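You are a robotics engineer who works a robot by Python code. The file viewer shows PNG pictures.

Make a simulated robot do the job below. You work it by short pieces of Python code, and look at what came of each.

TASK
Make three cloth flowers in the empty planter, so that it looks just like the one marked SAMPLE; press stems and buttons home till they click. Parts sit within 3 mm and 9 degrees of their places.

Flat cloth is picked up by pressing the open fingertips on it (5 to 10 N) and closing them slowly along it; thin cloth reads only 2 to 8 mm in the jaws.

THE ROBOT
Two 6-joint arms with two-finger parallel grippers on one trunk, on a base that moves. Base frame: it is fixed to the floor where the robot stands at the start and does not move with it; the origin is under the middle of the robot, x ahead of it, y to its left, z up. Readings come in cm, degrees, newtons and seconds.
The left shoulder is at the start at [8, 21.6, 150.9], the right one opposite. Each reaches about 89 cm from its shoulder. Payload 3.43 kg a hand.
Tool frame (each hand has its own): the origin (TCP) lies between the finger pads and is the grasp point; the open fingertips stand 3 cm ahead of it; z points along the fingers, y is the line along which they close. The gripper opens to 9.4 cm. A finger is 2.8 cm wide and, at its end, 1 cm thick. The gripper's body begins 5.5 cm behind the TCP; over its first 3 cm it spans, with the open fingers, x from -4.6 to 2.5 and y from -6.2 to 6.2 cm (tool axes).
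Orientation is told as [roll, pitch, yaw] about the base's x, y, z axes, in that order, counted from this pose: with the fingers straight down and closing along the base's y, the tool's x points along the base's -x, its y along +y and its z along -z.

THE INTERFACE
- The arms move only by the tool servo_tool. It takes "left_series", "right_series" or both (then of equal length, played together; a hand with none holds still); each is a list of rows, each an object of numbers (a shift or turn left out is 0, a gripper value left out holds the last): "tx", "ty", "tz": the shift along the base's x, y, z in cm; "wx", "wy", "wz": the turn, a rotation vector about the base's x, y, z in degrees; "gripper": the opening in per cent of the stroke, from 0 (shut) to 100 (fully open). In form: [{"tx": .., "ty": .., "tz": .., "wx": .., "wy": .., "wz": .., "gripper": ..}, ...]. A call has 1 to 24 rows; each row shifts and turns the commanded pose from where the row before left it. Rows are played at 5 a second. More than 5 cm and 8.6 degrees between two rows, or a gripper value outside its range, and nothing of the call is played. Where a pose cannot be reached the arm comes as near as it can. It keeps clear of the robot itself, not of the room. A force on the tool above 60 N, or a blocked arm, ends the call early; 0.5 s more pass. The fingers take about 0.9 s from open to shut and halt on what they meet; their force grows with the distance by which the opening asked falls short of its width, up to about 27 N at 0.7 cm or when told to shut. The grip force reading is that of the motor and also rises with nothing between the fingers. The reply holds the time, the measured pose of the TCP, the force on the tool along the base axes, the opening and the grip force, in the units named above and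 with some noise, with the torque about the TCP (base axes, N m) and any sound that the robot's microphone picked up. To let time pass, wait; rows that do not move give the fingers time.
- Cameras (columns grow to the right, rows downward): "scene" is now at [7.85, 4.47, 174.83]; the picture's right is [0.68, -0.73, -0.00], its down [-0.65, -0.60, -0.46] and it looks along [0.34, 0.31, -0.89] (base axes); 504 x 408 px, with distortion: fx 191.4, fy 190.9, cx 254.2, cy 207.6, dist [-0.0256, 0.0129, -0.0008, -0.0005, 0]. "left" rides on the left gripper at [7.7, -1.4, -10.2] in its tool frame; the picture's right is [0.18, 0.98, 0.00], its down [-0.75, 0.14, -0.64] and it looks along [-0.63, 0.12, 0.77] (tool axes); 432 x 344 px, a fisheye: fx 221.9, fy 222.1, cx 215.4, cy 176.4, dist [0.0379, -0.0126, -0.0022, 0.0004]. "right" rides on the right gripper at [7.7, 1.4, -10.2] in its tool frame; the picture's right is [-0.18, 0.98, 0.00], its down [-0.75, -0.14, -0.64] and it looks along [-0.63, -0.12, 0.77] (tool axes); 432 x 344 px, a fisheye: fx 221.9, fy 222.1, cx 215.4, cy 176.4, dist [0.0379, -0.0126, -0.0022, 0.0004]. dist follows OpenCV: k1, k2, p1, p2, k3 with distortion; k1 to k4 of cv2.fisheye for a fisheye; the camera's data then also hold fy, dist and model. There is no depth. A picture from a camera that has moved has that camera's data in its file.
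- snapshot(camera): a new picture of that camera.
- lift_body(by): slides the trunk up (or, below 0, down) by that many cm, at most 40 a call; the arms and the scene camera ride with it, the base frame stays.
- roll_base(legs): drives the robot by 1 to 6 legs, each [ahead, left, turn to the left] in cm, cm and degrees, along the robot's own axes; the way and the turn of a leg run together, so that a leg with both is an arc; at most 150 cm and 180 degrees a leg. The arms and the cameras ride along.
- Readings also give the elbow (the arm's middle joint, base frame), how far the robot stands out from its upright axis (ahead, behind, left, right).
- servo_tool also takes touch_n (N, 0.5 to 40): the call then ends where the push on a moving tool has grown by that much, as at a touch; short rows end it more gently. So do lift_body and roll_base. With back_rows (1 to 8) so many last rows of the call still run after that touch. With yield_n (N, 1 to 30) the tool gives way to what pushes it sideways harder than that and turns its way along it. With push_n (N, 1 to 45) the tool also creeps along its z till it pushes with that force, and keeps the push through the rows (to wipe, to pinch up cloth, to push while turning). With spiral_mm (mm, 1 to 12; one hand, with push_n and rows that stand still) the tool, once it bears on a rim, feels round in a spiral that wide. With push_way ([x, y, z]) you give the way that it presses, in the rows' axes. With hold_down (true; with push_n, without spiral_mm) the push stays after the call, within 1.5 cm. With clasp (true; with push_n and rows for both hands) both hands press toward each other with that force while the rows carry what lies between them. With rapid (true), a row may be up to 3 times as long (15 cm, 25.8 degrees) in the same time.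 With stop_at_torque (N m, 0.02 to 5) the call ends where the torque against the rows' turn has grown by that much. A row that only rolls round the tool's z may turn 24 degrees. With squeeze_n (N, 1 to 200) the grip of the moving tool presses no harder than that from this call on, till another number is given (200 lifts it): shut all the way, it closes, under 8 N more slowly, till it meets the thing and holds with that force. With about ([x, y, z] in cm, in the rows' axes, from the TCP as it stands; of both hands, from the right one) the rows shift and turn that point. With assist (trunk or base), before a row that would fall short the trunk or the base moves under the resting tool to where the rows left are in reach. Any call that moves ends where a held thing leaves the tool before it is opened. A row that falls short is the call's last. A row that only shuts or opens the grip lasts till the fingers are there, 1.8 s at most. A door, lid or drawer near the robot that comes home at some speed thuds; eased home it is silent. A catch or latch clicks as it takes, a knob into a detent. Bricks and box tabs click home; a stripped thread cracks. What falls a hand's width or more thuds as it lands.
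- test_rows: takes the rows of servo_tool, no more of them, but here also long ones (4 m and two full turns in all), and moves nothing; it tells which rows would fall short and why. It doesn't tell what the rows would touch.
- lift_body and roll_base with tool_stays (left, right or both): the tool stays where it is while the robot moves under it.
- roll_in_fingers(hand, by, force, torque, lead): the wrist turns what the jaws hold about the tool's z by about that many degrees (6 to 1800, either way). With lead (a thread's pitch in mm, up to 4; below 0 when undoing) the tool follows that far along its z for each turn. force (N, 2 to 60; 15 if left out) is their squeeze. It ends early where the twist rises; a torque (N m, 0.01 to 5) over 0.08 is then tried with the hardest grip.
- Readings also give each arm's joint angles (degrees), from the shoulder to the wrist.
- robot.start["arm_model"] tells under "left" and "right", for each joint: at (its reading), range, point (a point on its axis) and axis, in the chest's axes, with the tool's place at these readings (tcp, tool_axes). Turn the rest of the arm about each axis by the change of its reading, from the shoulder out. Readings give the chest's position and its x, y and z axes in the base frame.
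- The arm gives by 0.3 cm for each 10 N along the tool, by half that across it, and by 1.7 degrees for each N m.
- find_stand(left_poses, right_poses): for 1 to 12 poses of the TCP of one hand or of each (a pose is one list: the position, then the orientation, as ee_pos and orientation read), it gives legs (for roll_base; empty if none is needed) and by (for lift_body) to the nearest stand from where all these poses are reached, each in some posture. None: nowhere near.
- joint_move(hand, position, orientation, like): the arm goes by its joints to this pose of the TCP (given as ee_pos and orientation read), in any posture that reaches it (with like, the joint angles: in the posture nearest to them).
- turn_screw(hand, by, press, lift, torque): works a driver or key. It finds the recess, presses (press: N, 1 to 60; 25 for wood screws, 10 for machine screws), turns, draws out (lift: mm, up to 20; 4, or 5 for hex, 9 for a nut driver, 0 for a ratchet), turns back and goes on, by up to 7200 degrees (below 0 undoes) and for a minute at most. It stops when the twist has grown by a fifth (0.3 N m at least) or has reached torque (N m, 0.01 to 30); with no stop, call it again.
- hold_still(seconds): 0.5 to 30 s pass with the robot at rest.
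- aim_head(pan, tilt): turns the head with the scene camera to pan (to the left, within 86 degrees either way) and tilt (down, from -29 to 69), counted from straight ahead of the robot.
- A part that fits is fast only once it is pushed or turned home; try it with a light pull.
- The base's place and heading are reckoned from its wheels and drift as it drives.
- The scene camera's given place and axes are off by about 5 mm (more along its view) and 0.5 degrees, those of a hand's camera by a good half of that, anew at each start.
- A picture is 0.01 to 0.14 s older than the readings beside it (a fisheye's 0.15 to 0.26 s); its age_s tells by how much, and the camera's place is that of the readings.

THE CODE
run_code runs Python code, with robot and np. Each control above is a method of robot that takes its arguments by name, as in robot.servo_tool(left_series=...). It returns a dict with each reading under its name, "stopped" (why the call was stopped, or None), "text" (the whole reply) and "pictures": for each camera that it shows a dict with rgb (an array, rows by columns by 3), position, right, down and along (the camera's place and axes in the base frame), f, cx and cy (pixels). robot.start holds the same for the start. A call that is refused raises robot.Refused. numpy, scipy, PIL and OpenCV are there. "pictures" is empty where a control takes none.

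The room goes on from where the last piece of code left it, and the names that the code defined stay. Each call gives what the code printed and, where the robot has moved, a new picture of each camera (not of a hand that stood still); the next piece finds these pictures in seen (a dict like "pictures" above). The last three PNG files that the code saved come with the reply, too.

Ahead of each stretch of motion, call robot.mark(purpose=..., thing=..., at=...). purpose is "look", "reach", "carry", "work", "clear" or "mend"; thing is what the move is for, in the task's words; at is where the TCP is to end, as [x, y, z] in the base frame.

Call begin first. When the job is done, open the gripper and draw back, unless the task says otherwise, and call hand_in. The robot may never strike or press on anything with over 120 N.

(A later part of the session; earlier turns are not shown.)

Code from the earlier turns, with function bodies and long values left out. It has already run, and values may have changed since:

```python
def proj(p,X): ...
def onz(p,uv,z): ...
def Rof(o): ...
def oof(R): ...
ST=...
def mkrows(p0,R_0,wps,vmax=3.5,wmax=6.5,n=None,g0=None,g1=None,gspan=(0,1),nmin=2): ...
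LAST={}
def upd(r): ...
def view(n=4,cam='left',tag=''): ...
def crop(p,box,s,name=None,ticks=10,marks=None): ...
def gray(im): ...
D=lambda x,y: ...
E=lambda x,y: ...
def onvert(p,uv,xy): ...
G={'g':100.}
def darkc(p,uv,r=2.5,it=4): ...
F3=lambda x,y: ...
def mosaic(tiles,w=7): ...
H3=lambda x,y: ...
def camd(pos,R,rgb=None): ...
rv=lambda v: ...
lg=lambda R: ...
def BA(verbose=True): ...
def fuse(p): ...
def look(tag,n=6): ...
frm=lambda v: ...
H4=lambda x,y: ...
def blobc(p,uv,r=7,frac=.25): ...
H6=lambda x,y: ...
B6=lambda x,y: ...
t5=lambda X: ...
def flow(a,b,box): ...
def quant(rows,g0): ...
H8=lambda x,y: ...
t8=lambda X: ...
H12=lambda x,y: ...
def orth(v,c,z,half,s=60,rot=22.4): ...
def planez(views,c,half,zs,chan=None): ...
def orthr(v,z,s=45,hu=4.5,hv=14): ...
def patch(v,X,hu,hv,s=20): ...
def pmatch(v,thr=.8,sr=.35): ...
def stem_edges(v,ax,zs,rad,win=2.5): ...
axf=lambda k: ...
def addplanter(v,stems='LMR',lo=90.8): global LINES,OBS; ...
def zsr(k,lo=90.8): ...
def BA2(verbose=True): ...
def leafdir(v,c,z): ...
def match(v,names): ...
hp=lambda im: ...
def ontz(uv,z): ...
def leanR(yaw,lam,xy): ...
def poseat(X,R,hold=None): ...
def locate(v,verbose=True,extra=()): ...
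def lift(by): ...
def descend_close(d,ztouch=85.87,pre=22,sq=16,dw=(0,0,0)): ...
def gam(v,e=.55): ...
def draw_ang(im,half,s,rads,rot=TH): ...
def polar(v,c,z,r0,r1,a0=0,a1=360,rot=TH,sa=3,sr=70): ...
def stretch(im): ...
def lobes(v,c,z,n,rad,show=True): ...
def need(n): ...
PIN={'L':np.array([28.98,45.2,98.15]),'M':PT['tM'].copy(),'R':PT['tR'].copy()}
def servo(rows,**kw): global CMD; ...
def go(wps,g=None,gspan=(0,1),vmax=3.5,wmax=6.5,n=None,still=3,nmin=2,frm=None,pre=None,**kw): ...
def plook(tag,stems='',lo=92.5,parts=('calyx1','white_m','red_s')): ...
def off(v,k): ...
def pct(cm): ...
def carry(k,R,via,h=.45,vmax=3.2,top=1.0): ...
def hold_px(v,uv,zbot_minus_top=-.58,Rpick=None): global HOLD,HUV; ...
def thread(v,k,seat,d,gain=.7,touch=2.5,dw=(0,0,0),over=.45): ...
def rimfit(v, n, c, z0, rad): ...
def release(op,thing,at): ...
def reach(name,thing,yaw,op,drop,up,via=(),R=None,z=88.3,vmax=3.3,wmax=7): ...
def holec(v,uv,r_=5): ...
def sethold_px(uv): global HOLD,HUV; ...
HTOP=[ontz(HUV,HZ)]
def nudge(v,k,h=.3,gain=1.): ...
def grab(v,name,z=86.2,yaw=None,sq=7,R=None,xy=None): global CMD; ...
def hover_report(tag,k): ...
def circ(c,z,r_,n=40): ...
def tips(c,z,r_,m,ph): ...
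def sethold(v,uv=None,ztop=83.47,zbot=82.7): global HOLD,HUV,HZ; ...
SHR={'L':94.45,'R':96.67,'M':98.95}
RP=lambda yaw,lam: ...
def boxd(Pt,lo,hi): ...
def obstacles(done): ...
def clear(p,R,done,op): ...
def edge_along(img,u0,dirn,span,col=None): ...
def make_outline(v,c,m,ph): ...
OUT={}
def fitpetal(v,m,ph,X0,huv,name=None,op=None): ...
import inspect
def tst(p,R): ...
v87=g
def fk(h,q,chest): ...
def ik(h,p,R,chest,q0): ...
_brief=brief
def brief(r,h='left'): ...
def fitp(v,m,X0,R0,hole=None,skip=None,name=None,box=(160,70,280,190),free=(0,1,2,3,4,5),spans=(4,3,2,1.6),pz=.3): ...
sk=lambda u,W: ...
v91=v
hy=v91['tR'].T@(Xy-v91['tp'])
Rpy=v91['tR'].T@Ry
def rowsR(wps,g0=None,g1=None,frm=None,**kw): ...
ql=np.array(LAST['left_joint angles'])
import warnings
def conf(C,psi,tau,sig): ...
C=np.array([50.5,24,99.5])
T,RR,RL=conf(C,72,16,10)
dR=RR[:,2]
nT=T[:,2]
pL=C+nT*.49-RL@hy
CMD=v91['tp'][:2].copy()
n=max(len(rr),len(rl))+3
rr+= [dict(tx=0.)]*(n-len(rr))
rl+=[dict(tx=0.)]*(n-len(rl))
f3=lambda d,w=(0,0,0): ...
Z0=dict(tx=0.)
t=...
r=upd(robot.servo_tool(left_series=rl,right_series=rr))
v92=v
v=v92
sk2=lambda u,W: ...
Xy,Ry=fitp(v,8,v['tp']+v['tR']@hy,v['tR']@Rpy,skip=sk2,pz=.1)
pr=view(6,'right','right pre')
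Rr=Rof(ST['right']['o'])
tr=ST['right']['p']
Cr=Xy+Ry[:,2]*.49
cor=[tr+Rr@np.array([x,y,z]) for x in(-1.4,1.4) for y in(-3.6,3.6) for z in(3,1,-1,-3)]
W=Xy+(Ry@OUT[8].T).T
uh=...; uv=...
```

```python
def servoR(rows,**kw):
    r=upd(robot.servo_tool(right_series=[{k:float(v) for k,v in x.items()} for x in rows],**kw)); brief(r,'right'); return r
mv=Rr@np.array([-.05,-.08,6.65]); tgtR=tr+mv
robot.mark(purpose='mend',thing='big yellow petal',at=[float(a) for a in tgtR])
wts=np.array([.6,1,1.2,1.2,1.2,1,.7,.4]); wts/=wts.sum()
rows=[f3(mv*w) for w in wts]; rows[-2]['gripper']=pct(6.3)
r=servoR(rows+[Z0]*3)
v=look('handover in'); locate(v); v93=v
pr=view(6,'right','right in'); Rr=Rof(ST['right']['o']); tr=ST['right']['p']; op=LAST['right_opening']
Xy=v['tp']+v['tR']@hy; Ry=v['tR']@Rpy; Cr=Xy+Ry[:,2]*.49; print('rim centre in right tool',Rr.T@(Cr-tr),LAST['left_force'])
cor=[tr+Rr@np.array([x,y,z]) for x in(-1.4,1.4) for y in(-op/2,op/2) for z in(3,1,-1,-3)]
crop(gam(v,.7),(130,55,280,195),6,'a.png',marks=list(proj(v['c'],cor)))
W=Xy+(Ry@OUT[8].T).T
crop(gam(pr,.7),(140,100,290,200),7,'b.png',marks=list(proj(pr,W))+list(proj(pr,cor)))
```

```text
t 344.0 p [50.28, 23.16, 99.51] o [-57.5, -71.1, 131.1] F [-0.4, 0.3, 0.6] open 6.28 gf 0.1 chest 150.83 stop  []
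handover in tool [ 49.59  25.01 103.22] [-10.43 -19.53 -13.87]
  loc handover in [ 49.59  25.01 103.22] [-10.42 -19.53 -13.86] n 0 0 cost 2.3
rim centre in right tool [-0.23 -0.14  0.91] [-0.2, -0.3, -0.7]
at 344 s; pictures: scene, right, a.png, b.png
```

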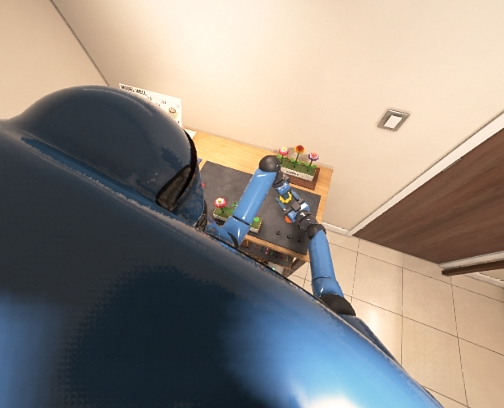

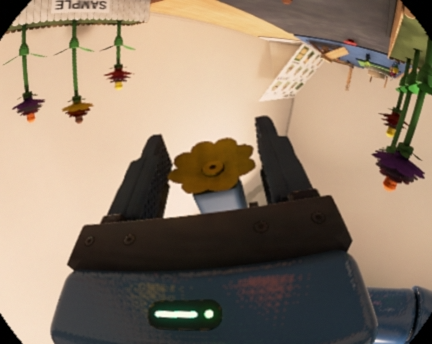

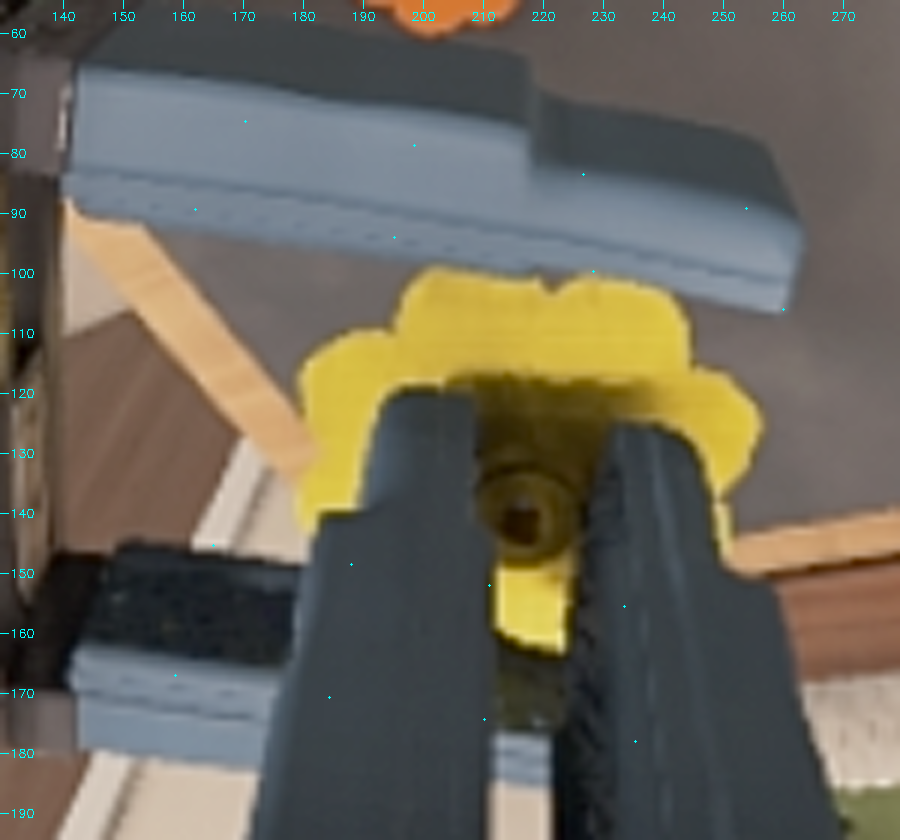

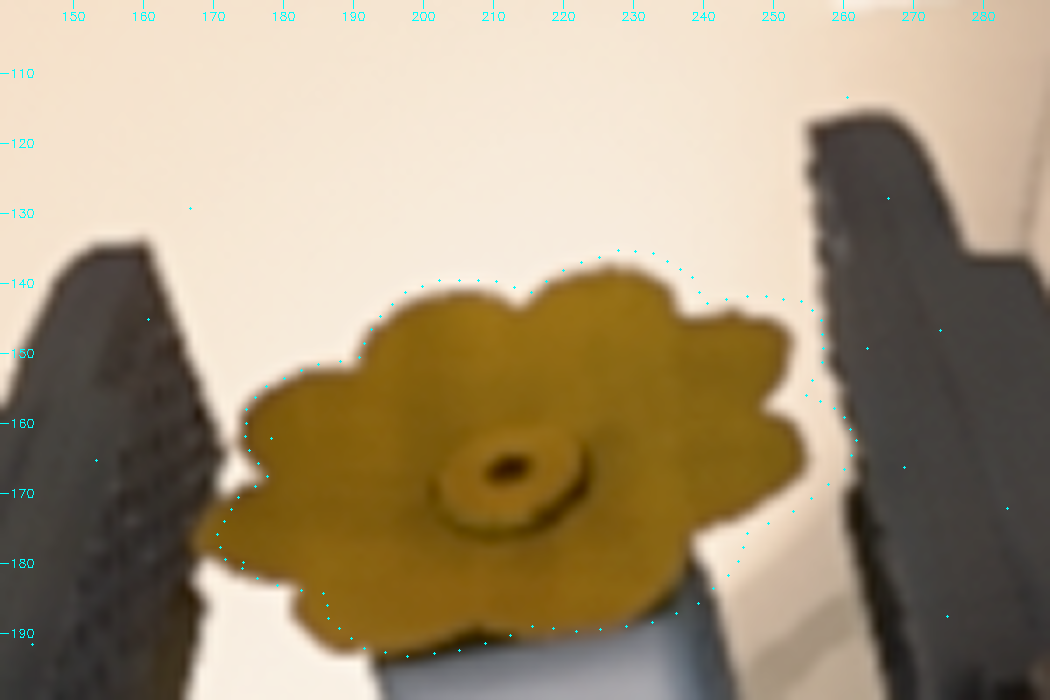

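```python
r=servoR([dict(gripper=0)]+[Z0]*4,squeeze_n=12); _brief(r)
v=look('both hold'); locate(v); v94=v
pr=view(6,'right','right closed'); pr94=pr
crop(gam(v,.7),(130,55,280,195),6,'a.png'); crop(gam(pr,.7),(140,100,290,200),7,'b.png')
```

```text
t 346.0 p [50.29, 23.19, 99.51] o [-57.5, -71.1, 131.0] F [-0.9, 0.2, 0.1] open 5.46 gf 10.9 chest 150.83 stop  []
t 346.0 p [49.54, 25.09, 103.25] o [-10.4, -19.5, -13.9] F [1.9, -0.3, 0.3] open 1.37 gf 15.4 chest 150.83 stop  []
both hold tool [ 49.61  25.02 103.21] [-10.42 -19.56 -13.85]
  loc both hold [ 49.61  25.02 103.21] [-10.41 -19.56 -13.85] n 0 0 cost 3.2
at 346 s; pictures: scene, right, a.png, b.png
```

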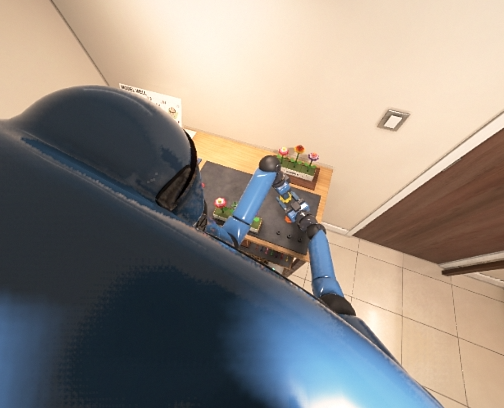

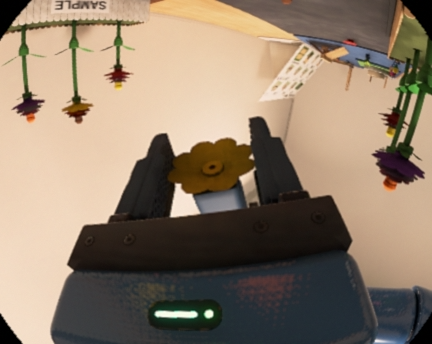

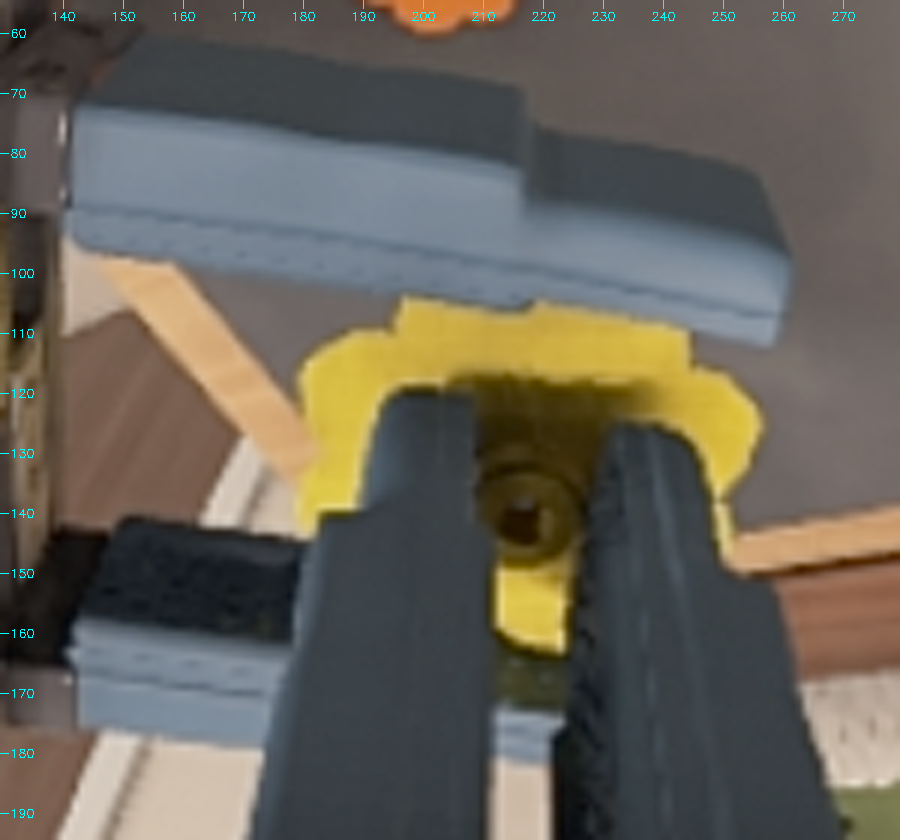

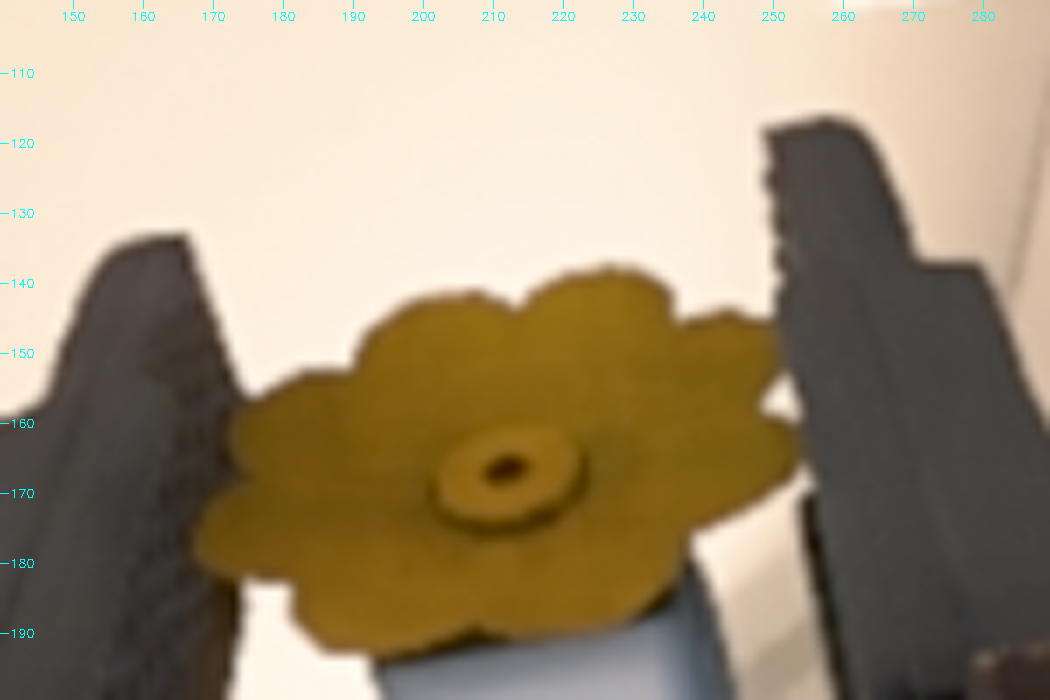

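```python
r=servo([dict(gripper=pct(2.5))]+[f3(nT*a) for a in(.6,1.3,1.6,1.3,.7)]); _brief(r,'right')
assert 5.3<r['right_opening']<5.6 and r['right_grasp_force']>8
ax=Rof(ST['right']['o'])[:,2]; ax=RR[:,2]
angs=np.array([6,13,18,21,21,22,21,21,18,13,6.]); angs*=180/angs.sum()
rows=[f3((0,0,0),ax*a) for a in angs]+[Z0]*3
print(robot.test_rows(right_series=rows)['text'])
r=servoR(rows)
v=look('turned over'); locate(v); v95=v
Rr=Rof(ST['right']['o']); tr=ST['right']['p']
print(v['tp'],lg(Rr@(rv(ax*180)@RR).T))
crop(gam(v,.8),(130,35,280,175),6,'a.png',marks=list(proj(v['c'],[tr+Rr@np.array([-.49,0,.9])])))
```

```text
t 348.1 p [48.39, 26.32, 108.48] o [-10.4, -19.6, -14.0] F [-0.1, -0.5, 0.3] open 2.48 gf 0.1 chest 150.83 stop  []
t 348.1 p [50.32, 23.2, 99.5] o [-57.4, -71.2, 131.0] F [0.4, -1.1, 0.3] open 5.45 gf 10.8 chest 150.83 stop  []
every row is in reach
t 350.9 p [50.36, 23.2, 99.65] o [57.2, 71.5, -49.4] F [0.3, 0.2, 0.6] open 5.45 gf 10.3 chest 150.83 stop  []
turned over tool [ 48.39  26.25 108.44] [-10.33 -19.58 -13.88]
  loc turned over [ 48.39  26.25 108.44] [-10.33 -19.58 -13.88] n 0 0 cost 0.8
[ 48.39  26.25 108.44] [ 0.19  0.24 -0.02]
at 351 s; pictures: scene, right, left, a.png
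```

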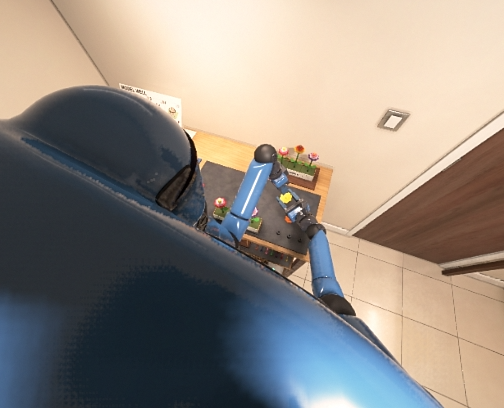

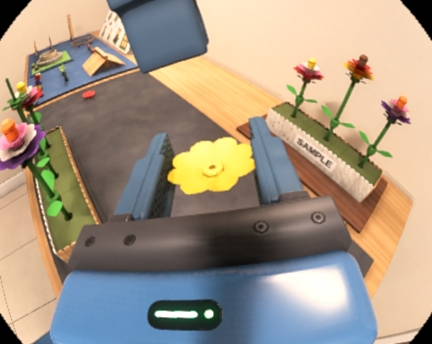

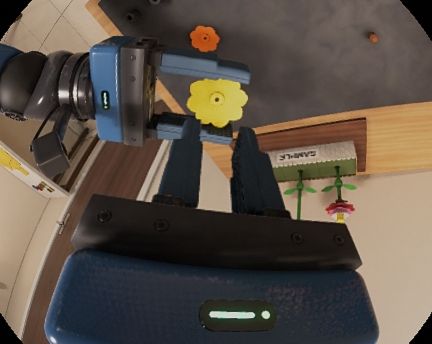

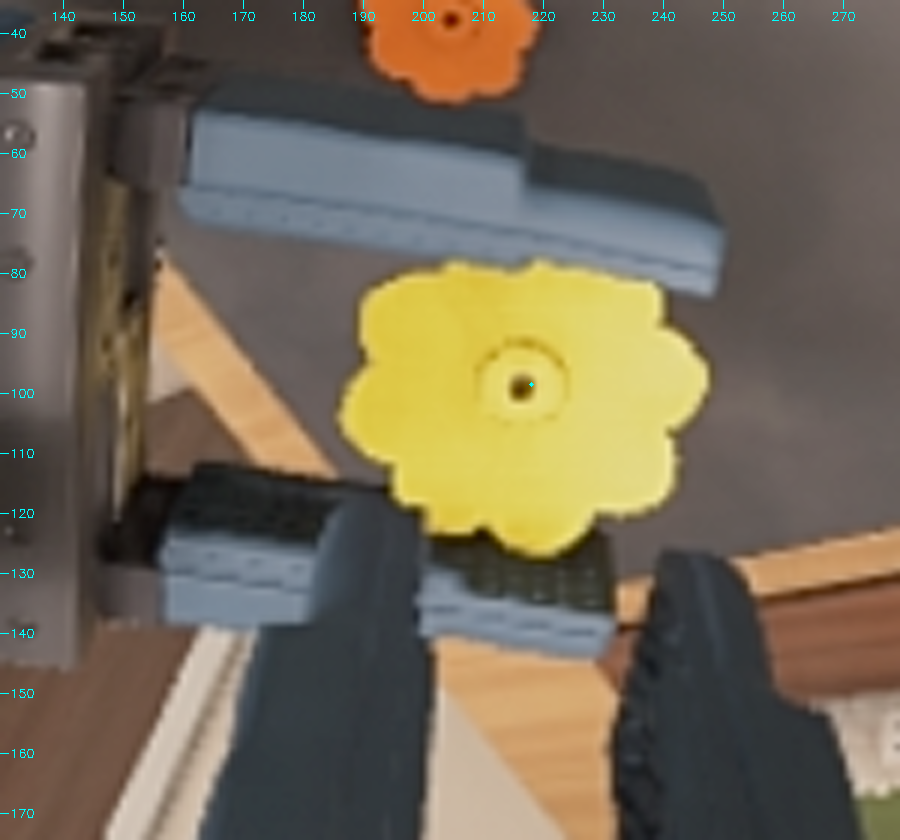

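```python
v=v95
hu=holec(v,(216.4,99),3.8); print(hu)
X0=tr+Rr@np.array([-.49,0,.85]); R0=np.c_[Rr[:,2],np.cross(Rr[:,0],Rr[:,2]),Rr[:,0]]@rv([0,0,22.5])
sk3=lambda u,W:u[1]<82 or (u[0]<204 and u[1]>114)
Xy,Ry=fitp(v,8,X0,R0,hole=(hu,0),skip=sk3,name='a.png',box=(170,60,265,140),pz=.25)
print('in right tool',Rr.T@(Xy-tr),Rr.T@Ry[:,2],'in left',v['tR'].T@(Xy-v['tp']),v['tR'].T@Ry[:,2],np.degrees(np.arctan2(*(v['tR'].T@Ry[:,0])[[0,1]]))%45)
```

```text
[216.46  99.18]
  hub top [50.82 23.76 99.  ] normal [-0.22  0.25  0.94] phase 0.5 n 58 cost 8.1
in right tool [-0.58  0.11  0.77] [ 1.   -0.02  0.01] in left [ 0.38 -0.04 10.06] [-0.06  0.01 -1.  ] 18.285468702591935
at 351 s; pictures: a.png
```

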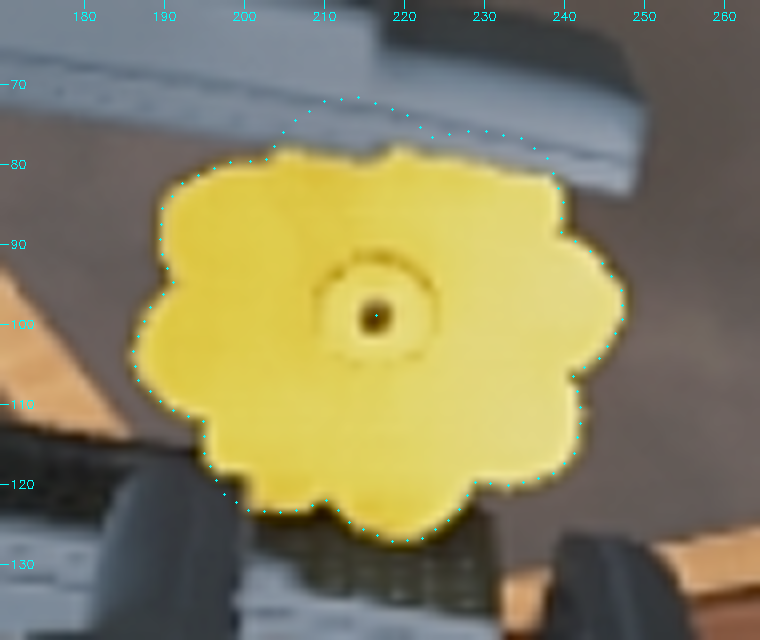

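```python
cands=[Ry@RP(22.5+45*k,5) for k in range(8)]; RL2=min(cands,key=lambda R:np.linalg.norm(lg(R@v95['tR'].T)))
rim=Xy+Ry[:,2]*.49; pL2=rim-RL2@np.array([0,0,1.7]); d=pL2-v95['tp']; dw=lg(RL2@v95['tR'].T); print(pL2,d,dw,clear(pL2,RL2,'LR',6.6))
robot.mark(purpose='mend',thing='big yellow petal',at=[float(a) for a in pL2])
wts=np.array([.4,.8,1.1,1.2,1.2,1.2,1,.7,.4]); wts/=wts.sum()
rows=[f3(d*w,dw*w) for w in wts]; rows[0]['gripper']=pct(6.7)
print(robot.test_rows(left_series=rows)['text'])
r=servo(rows,touch_n=3); r=upd(robot.hold_still(seconds=.5)); _brief(r,'right')
v=look('left back in'); locate(v); v96=v
hu=holec(v,darkc(v,proj(v['c'],[Xy])[0],4.5),4.6); print(hu)
def sk4(u,W):
    t=v['tR'].T@(W-v['tp']); return t[0]>1.7 or t[1]<-2.4
Xy,Ry=fitp(v,8,Xy,Ry,hole=(hu,0),skip=sk4,name='a.png',box=(155,95,280,205),pz=.15)
print('in left',v['tR'].T@(Xy+Ry[:,2]*.49-v['tp']),v['tR'].T@Ry[:,2],np.degrees(np.arctan2(*(v['tR'].T@Ry[:,0])[[0,1]]))%45)
```

```text
[50.76 24.01 97.77] [  2.37  -2.24 -10.68] [-134.29  -78.44  -14.29] {'fing': 8.2, 'rail': 5.9, 'blue': 5.6, 'cam': 8.2}
left hand would fall short: row 6, 7, 8, 9 (row 6: the arm is stretched; short by 1.7 cm and 23.0 degrees; the last pose is in reach with the trunk moved by -30.0 cm; with assist the robot looks for a place from which the rows are in reach)
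Traceback (most recent call last):
  File "code141", line 7, in <module>
    r=servo(rows,touch_n=3); r=upd(robot.hold_still(seconds=.5)); _brief(r,'right')
  File "code67", line 6, in servo
    r=upd(robot.servo_tool(left_series=[{k:float(v) for k,v in x.items()} for x in rows],**kw))
          ~~~~~~~~~~~~~~~~^^^^^^^^^^^^^^^^^^^^^^^^^^^^^^^^^^^^^^^^^^^^^^^^^^^^^^^^^^^^^^^^^^^^
Refused: row 2 steps farther than a row can; nothing moved
at 351 s; pictures: scene
```

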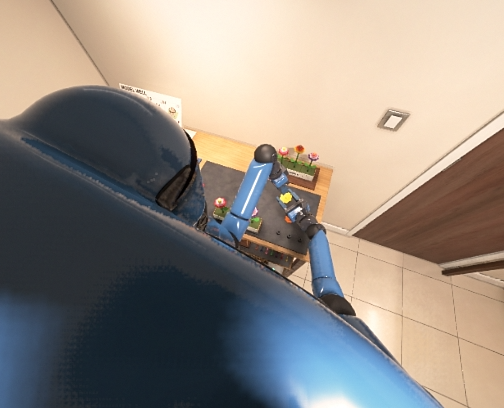

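```python
import dis, types
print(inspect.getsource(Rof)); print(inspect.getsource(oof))
mine={'C','T','X0','Z0','FL','W','P_','c_','ang','ph','am','q','a','b','sk','hu','ax','mv','cor','tr','pr','ps','rr','rl','n','t','p','Rc','x','c','op','d','dw','rows','psi','yaw','tgt','R','R0','Rr','RR','RL','dR','nT','hy','Xy','Ry','X','Rt','Cc','Cr','out','res','drop','name','lam','h','z','u','A','c0','w','v','g','r','l','f','uv','uh','rim','cands','wts','angs','chest','tau','sig','up','sgn','roll','adv','fk','ik','conf','tst','fitp','f3','xy','p0','q1','q2','c1','c2','dd','ql','pL','e'}
def used(code):
    s={i.argval for i in dis.get_instructions(code) if i.opname=='LOAD_GLOBAL'}
    for k in code.co_consts:
        if isinstance(k,types.CodeType): s|=used(k)
    return s
for k_,f_ in list(globals().items()):
    if isinstance(f_,types.FunctionType) and f_.__globals__ is globals():
        s_=used(f_.__code__)&mine
        if s_: print(k_,s_)
```

```text
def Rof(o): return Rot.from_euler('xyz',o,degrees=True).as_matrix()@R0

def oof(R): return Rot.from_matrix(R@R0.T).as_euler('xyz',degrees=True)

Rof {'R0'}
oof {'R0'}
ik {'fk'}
at 351 s; pictures: none, as the robot has not moved
```

```python
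R0=np.diag([-1.,1.,-1.])
print(oof(v95['tR']),ST['left'])
cands=[Ry@RP(22.5+45*k,5) for k in range(8)]; RL2=min(cands,key=lambda R:np.linalg.norm(lg(R@v95['tR'].T)))
rim=Xy+Ry[:,2]*.49; pL2=rim-RL2@np.array([0,0,1.7]); d=pL2-v95['tp']; dw=lg(RL2@v95['tR'].T); print(pL2,d,dw,v95['tR'].T@d,clear(pL2,RL2,'LR',6.6))
wts=np.array([.4,.8,1.1,1.2,1.2,1.2,1,.7,.4]); wts/=wts.sum()
rows=[f3(d*w,dw*w) for w in wts]; rows[0]['gripper']=pct(6.7)
print(robot.test_rows(left_series=rows)['text'], G, pct(6.7))
```

```text
[-10.33 -19.58 -13.88] {'p': array([ 48.39,  26.3 , 108.45]), 'o': array([-10.3, -19.6, -13.9])}
[ 50.2   24.35 101.01] [ 1.81 -1.9  -7.43] [-0.37 -2.47 -3.93] [0.41 0.   7.87] {'fing': 11.7, 'rail': 11.0, 'blue': 11.3, 'cam': 4.7}
every row is in reach {'g': 26.45502645502646} 70.89947089947091
at 351 s; pictures: scene
```

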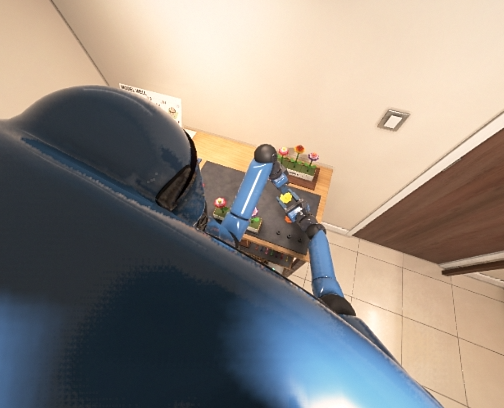

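```python
robot.mark(purpose='mend',thing='big yellow petal',at=[float(a) for a in pL2])
r=servo(rows,touch_n=3); r=upd(robot.hold_still(seconds=.5)); _brief(r,'right')
v=look('left back in'); locate(v); v96=v
hu=holec(v,darkc(v,proj(v['c'],[Xy])[0],4.5),4.6); print(hu)
def sk4(u,W):
    t=v['tR'].T@(W-v['tp']); return t[0]>1.5 or t[1]<-2.4
Xy,Ry=fitp(v,8,Xy,Ry,hole=(hu,0),skip=sk4,name='a.png',box=(155,95,280,205),pz=.15)
print('in left',v['tR'].T@(Xy+Ry[:,2]*.49-v['tp']),v['tR'].T@Ry[:,2],np.degrees(np.arctan2(*(v['tR'].T@Ry[:,0])[[0,1]]))%45)
```

```text
t 354.5 p [50.11, 24.41, 100.95] o [-10.7, -22.1, -17.4] F [-0.6, -0.1, 0.6] open 6.63 gf 0.0 chest 150.83 stop  []
t 355.0 p [50.36, 23.21, 99.66] o [57.2, 71.4, -49.3] F [0.1, 0.0, -0.7] open 5.45 gf 10.3 chest 150.83 stop  []
left back in tool [ 50.19  24.4  100.88] [-10.61 -22.07 -17.41]
  loc left back in [ 50.19  24.4  100.88] [-10.61 -22.07 -17.41] n 0 0 cost 2.6
[216.2 145.4]
  hub top [50.94 23.69 98.74] normal [-0.22  0.27  0.94] phase 0.2 n 46 cost 16.6
in left [-0.1  -0.01  1.89] [-0.09  0.01 -1.  ] 21.928027246993512
at 355 s; pictures: scene, left, a.png
```

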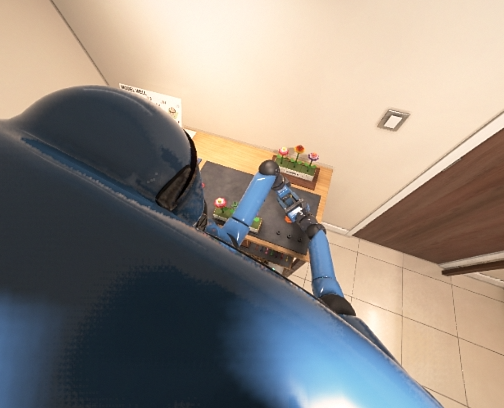

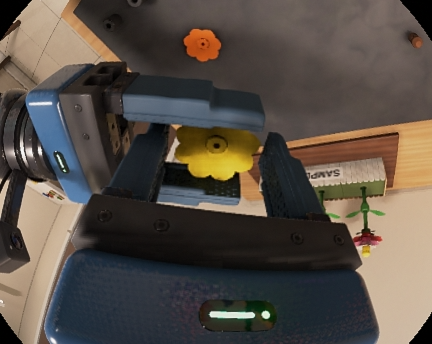

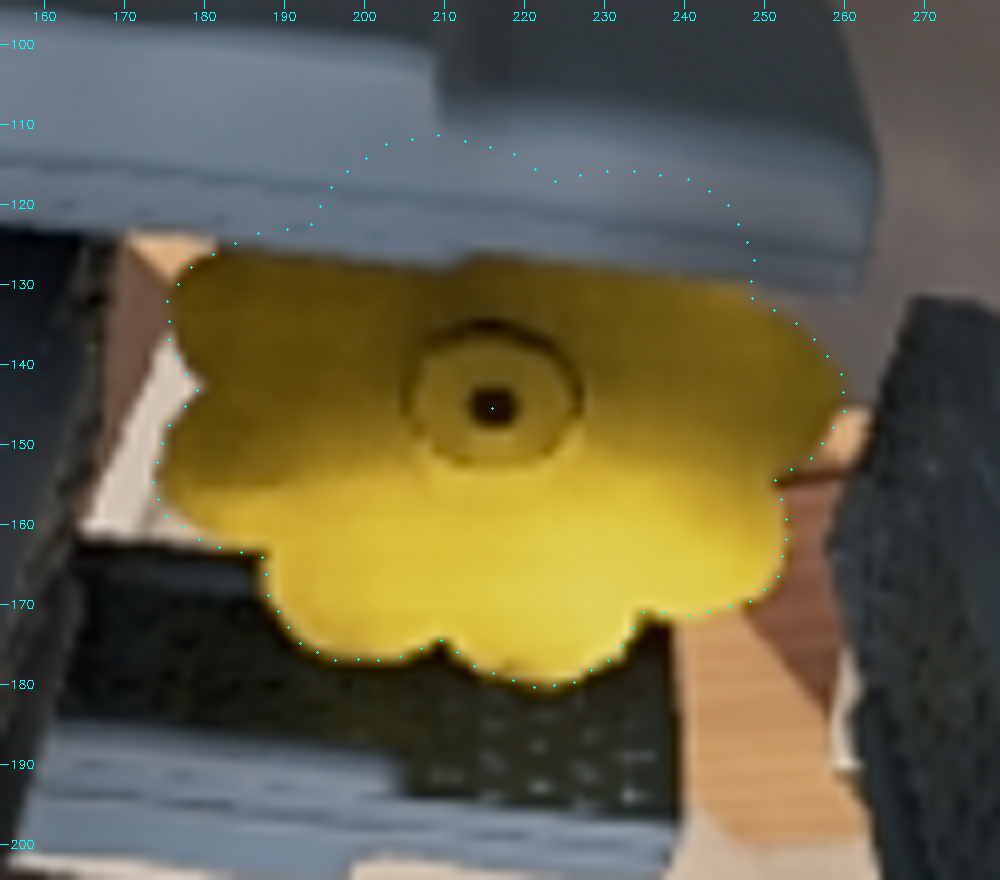

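```python
r=servo([dict(gripper=0)]+[Z0]*4,squeeze_n=12); _brief(r,'right')
v=look('left holds again'); locate(v); v97=v
hu=holec(v,hu,4.6); print(hu)
Xy,Ry=fitp(v,8,Xy,Ry,hole=(hu,0),skip=sk4,name='a.png',box=(155,95,280,205),pz=.15)
print('in left',v['tR'].T@(Xy+Ry[:,2]*.49-v['tp']),v['tR'].T@Ry[:,2],np.degrees(np.arctan2(*(v['tR'].T@Ry[:,0])[[0,1]]))%45)
```

```text
t 357.1 p [50.0, 24.34, 100.91] o [-10.3, -22.2, -17.9] F [-0.5, 0.1, 1.4] open 5.43 gf 10.3 chest 150.83 stop  []
t 357.1 p [50.36, 23.22, 99.64] o [57.2, 71.4, -49.4] F [0.8, 0.8, -0.3] open 5.48 gf 10.2 chest 150.83 stop  []
left holds again tool [ 50.12  24.35 100.94] [-10.27 -22.2  -17.88]
  loc left holds again [ 50.12  24.35 100.94] [-10.27 -22.2  -17.88] n 0 0 cost 2.5
[216.69 144.87]
  hub top [50.79 23.7  98.81] normal [-0.22  0.26  0.94] phase 0.9 n 43 cost 14.1
in left [-0.01  0.    1.83] [-0.09  0.   -1.  ] 22.891207570991025
at 357 s; pictures: scene, left, a.png
```

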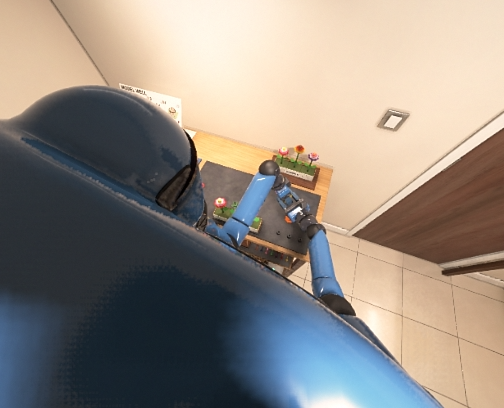

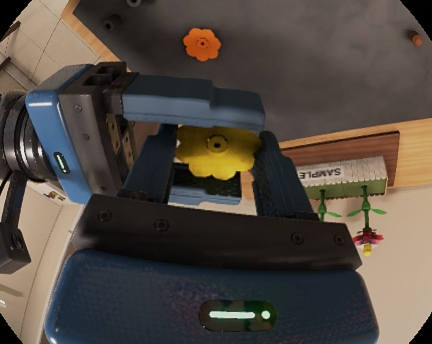

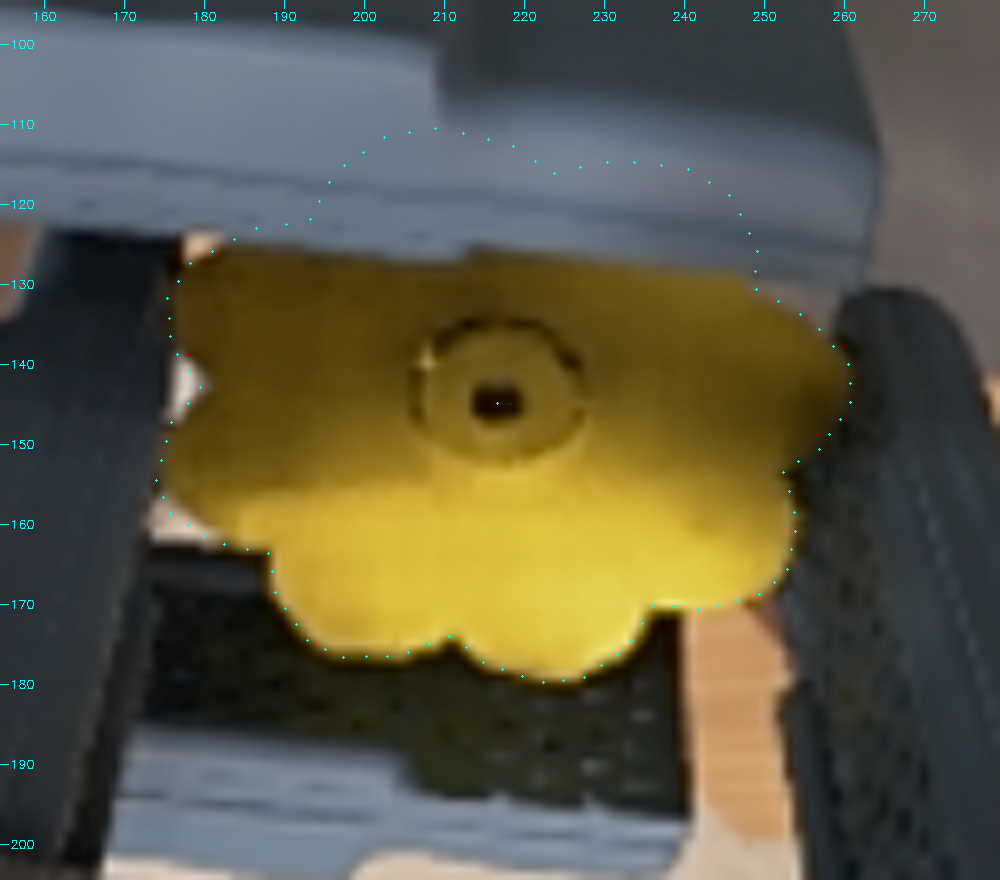

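```python
back=-RR[:,2]*24+np.array([0,0,1.]); wts=np.array([.3,.6,1,1.3,1.5,1.5,1.5,1.3,1,.6]); wts/=wts.sum()
rows=[dict(gripper=pct(7.6))]+[f3(back*w) for w in wts]; rows[5]['gripper']=100.
t=robot.test_rows(right_series=rows)['text']; print(t); assert t.startswith('every')
robot.mark(purpose='clear',thing='big yellow petal',at=[float(a) for a in ST['right']['p']+back])
r=servoR(rows); _brief(r); print(r['right_joint angles'])
v=look('left alone'); locate(v); v98=v
hu=holec(v,hu,4.6); print(hu)
def sk5(u,W):
    t=v['tR'].T@(W-v['tp']); return t[1]<-2.4 or t[1]>2.6
Xy,Ry=fitp(v,8,Xy,Ry,hole=(hu,0),skip=sk5,name='a.png',box=(155,95,280,205),pz=.3)
print('in left',v['tR'].T@(Xy-v['tp']),v['tR'].T@Ry[:,2],np.degrees(np.arctan2(*(v['tR'].T@Ry[:,0])[[0,1]]))%45)
```

```text
every row is in reach
t 360.1 p [43.03, 0.78, 104.9] o [56.5, 71.3, -50.1] F [0.0, -0.5, -0.2] open 9.34 gf 0.1 chest 150.83 stop  []
t 360.1 p [49.99, 24.33, 100.95] o [-10.3, -22.2, -17.9] F [-0.2, -0.5, -0.4] open 5.43 gf 10.5 chest 150.83 stop  []
[-6.3, -9.7, 0.0, 95.5, 80.7, -65.4, 74.3]
left alone tool [ 50.11  24.33 100.98] [-10.26 -22.2  -17.89]
  loc left alone [ 50.11  24.33 100.98] [-10.26 -22.19 -17.89] n 0 0 cost 2.7
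[216.76 144.78]
  hub top [50.8  23.69 98.81] normal [-0.23  0.25  0.94] phase 0.9 n 61 cost 17.5
in left [0.03 0.02 2.36] [-0.08 -0.01 -1.  ] 22.74452174352859
at 360 s; pictures: scene, right, a.png
```

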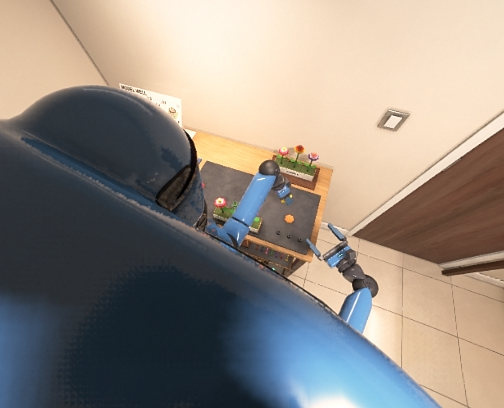

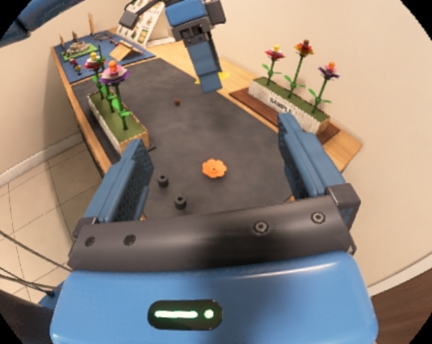

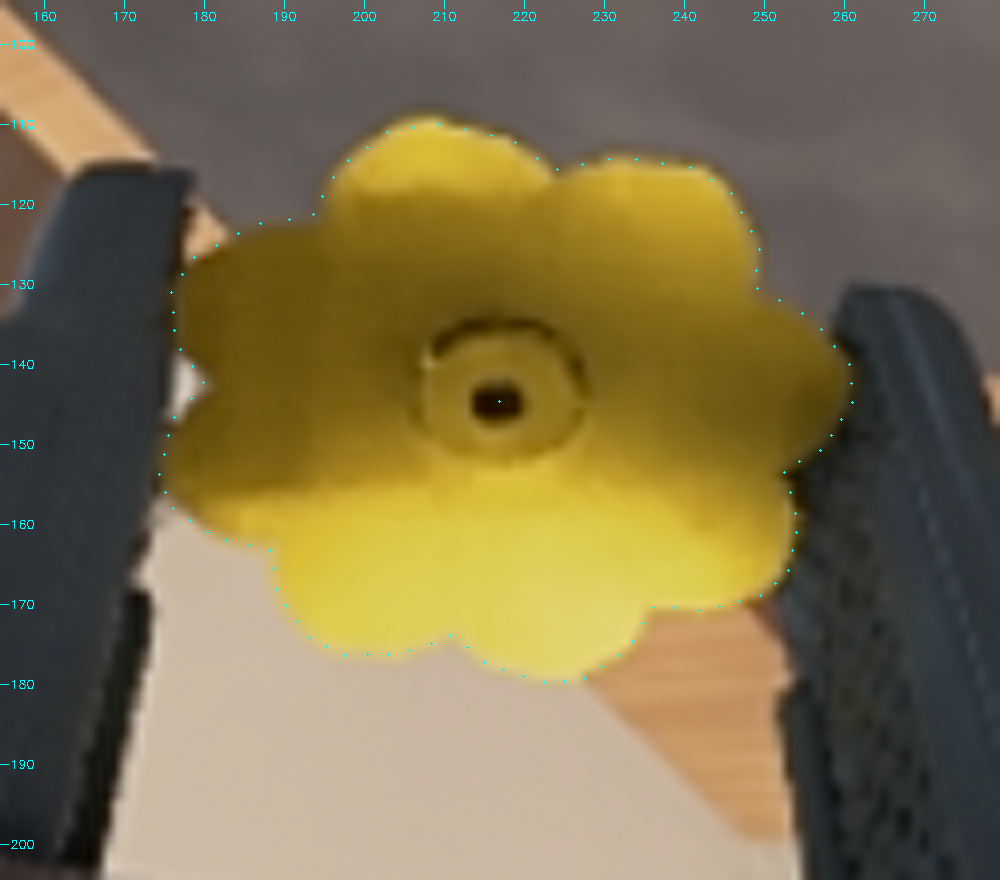

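```python
h98=v98['tR'].T@(Xy-v98['tp']); Rp98=v98['tR'].T@Ry
res_=[]
for vv,hh,X0_,Rp_ in((v87,(216.71,141.55),onz(v87['c'],(216.71,141.55),83.47),rv([0,0,44.9])),(v98,hu,Xy,Ry)):
    v=vv; Xa,Ra=fitp(v,8,X0_,Rp_,hole=(np.array(hh),0),skip=sk5,pz=3); res_.append((v['tR'].T@(Xa-v['tp']),v['tR'].T@Ra[:,2])); print(res_[-1])
true87=v87['tR'].T@(onz(v87['c'],(216.71,141.55),83.47)-v87['tp']); print('true87',true87)
hh=res_[1][0]+(true87-res_[0][0]); print('hub top in tool',hh)
HUV=np.array(hu); HTOP[0]=hh; HZ=hh[2]; nrm=Rp98[:,2]; HOLD=hh-nrm*.77; print(HOLD,np.degrees(np.arcsin(nrm[:2])))
```

```text
hub top [64.27 15.87 83.47] normal [ 0. -0.  1.] phase 44.8 n 62 cost 17.2
(array([0.05, 0.01, 2.76]), array([-0.11, -0.01, -0.99]))
  hub top [50.8  23.69 98.81] normal [-0.23  0.25  0.94] phase 0.9 n 61 cost 17.3
(array([0.03, 0.02, 2.36]), array([-0.08, -0.01, -1.  ]))
true87 [0.03 0.01 2.76]
hub top in tool [0.01 0.02 2.36]
[0.08 0.03 3.13] [-4.76 -0.61]
at 360 s; pictures: none, as the robot has not moved
```

```python
CMD=v98['tp'][:2].copy()
R=RP(34.1,4.8); w=poseat(PIN['M']+[0,0,.4],R); print(w)
robot.mark(purpose='carry',thing='big yellow petal',at=[float(a) for a in w[0]])
r=carry('M',R,[(np.array([41.5,34.5,106.3]),(-2,-9,22),3)],top=.35,h=.4,vmax=2.6)
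v,d=hover_report('yellow over M','M'); v99=v
X,Rt=fitpetal(v,8,11.6,v['tp']+v['tR']@HTOP[0],holec(v,HUV),op=5.42)
```

```text
(array([ 31.9 ,  37.71, 106.2 ]), array([ 0. , -4.8, 34.1]))
t 363.4 p [31.86, 37.69, 106.23] o [0.1, -4.5, 34.2] F [1.0, 0.6, 0.1] open 5.43 gf 10.3 chest 150.83 stop  []
  loc yellow over M [ 31.92  37.68 106.2 ] [ 0.08 -4.58 34.22] n 19 0 cost 11.3
  err vs cmd [ 0.01 -0.03]
  hole now [216.59 144.9 ] was [216.76 144.78]
  hub bottom [ 32.04  37.81 103.07] to pin [-0.    0.03 -0.39] in tool [0.02 0.02 0.39]
  petal shift [-0.05 -0.06  0.07] tilt/yaw (base) [0.09 0.7  0.43] in tool [-0.51  0.53 -0.39] n 62 cost 18.6
at 363 s; pictures: scene, left, a.png
```

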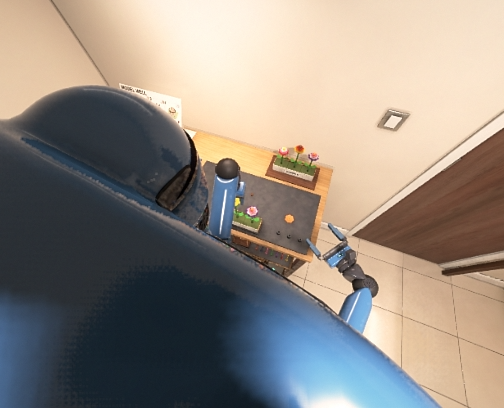

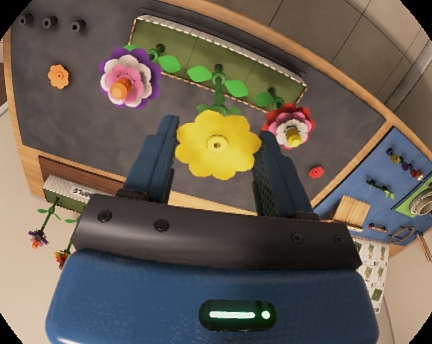

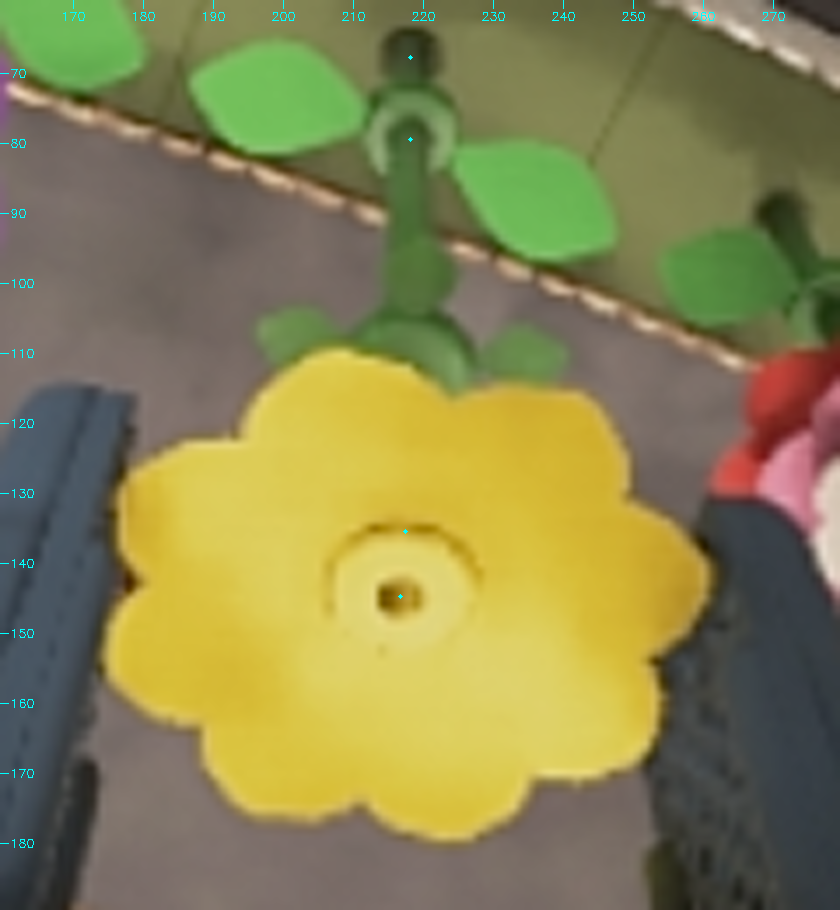

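```python
robot.mark(purpose='carry',thing='big yellow petal',at=[31.9,37.71,102.85])
g=thread(v99,'M',SHR['M']+.75,d+np.array([.02,.02,0]),gain=.6); v100=g
crop(gam(g,.8),(160,70,280,200),7,'a.png',marks=[HUV])
X,Rt=fitpetal(g,8,11.6,g['tp']+g['tR']@HTOP[0],HUV,op=5.42)
```

```text
t 365.6 p [31.9, 37.76, 104.0] o [0.1, -4.7, 34.2] F [0.3, -0.7, 0.2] open 5.43 gf 10.4 chest 150.83 stop stopped in row 9 (left hand): the force on the tool changed by as much as was asked; the c []
  F [0.7, -1.1, -0.3]
  loc threaded M [ 31.86  37.78 104.08] [ 0.08 -4.72 34.23] n 18 0 cost 5.9
  err vs cmd [-0.05  0.04]
  hub bottom [ 31.99  37.91 100.95] to pin [ 0.05 -0.07  1.73] in tool [-0.14 -0.09 -1.72]
  petal shift [-0.05 -0.05  0.06] tilt/yaw (base) [0.21 0.54 0.34] in tool [-0.51  0.33 -0.3 ] n 62 cost 17.2
at 366 s; pictures: scene, left, a.png
```

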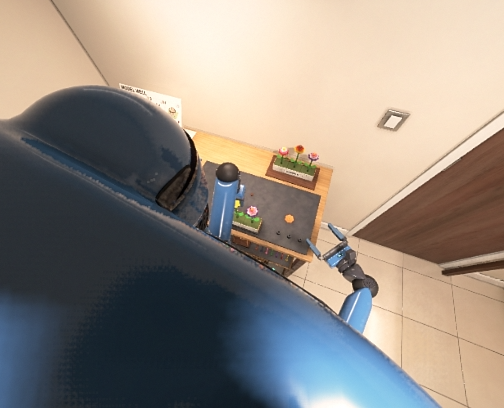

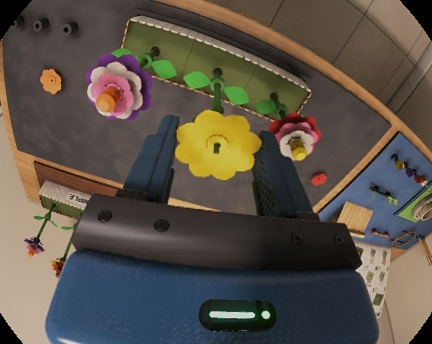

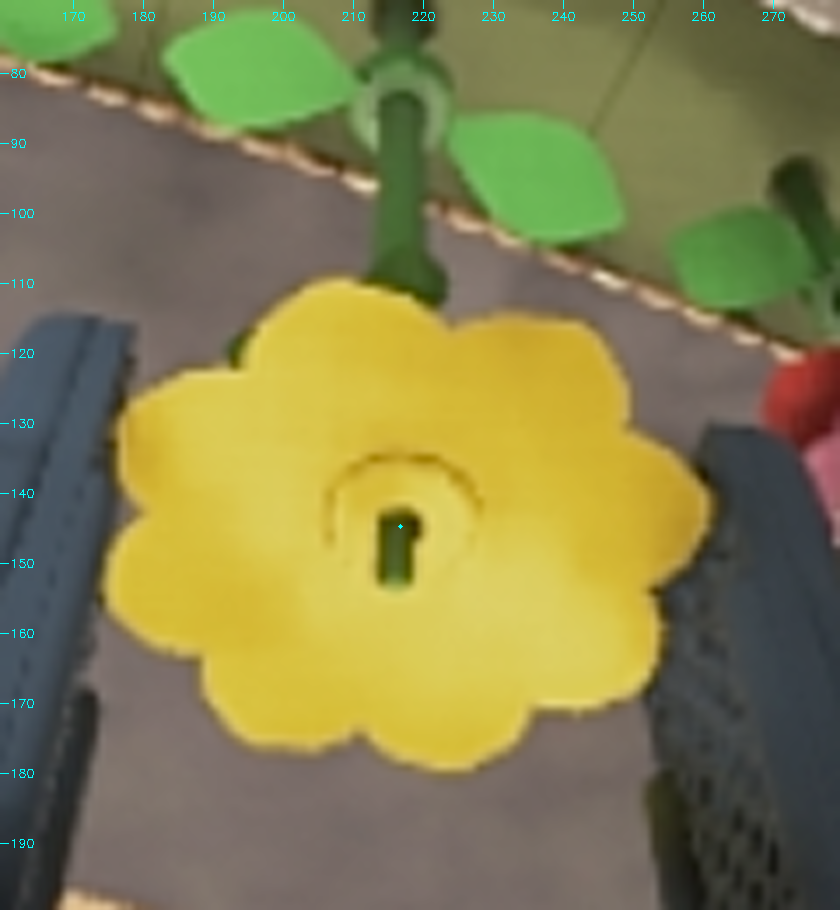

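```python
r=servo([dict(tx=.05,ty=-.07,tz=-.2),dict(tz=-.35),dict(tz=-.35)]+[dict(tz=-.2)]*4,touch_n=3)
r=upd(robot.hold_still(seconds=.5)); print(r['left_force'])
g=plook('seated M',''); off(g,'M'); v101=g
crop(gam(g,.8),(160,70,280,200),7,'a.png',marks=[HUV])
X,Rt=fitpetal(g,8,11.6,g['tp']+g['tR']@HTOP[0],HUV,op=5.42)
```

```text
t 368.1 p [31.81, 37.75, 102.8] o [0.1, -4.7, 34.2] F [0.4, 0.8, 0.2] open 5.43 gf 9.9 chest 150.83 stop stopped in row 7 (left hand): the force on the tool changed by as much as was asked; the c []
[0.0, -0.3, 1.6]
  loc seated M [ 31.92  37.76 102.8 ] [ 0.13 -4.69 34.18] n 19 0 cost 4.8
  err vs cmd [-0.05  0.09]
  hub bottom [32.04 37.89 99.68] to pin [-0.   -0.05  3.  ] in tool [-0.21 -0.04 -3.  ]
  petal shift [-0.05 -0.05  0.07] tilt/yaw (base) [0.14 0.63 0.28] in tool [-0.49  0.45 -0.24] n 62 cost 17.1
at 369 s; pictures: scene, left, a.png
```

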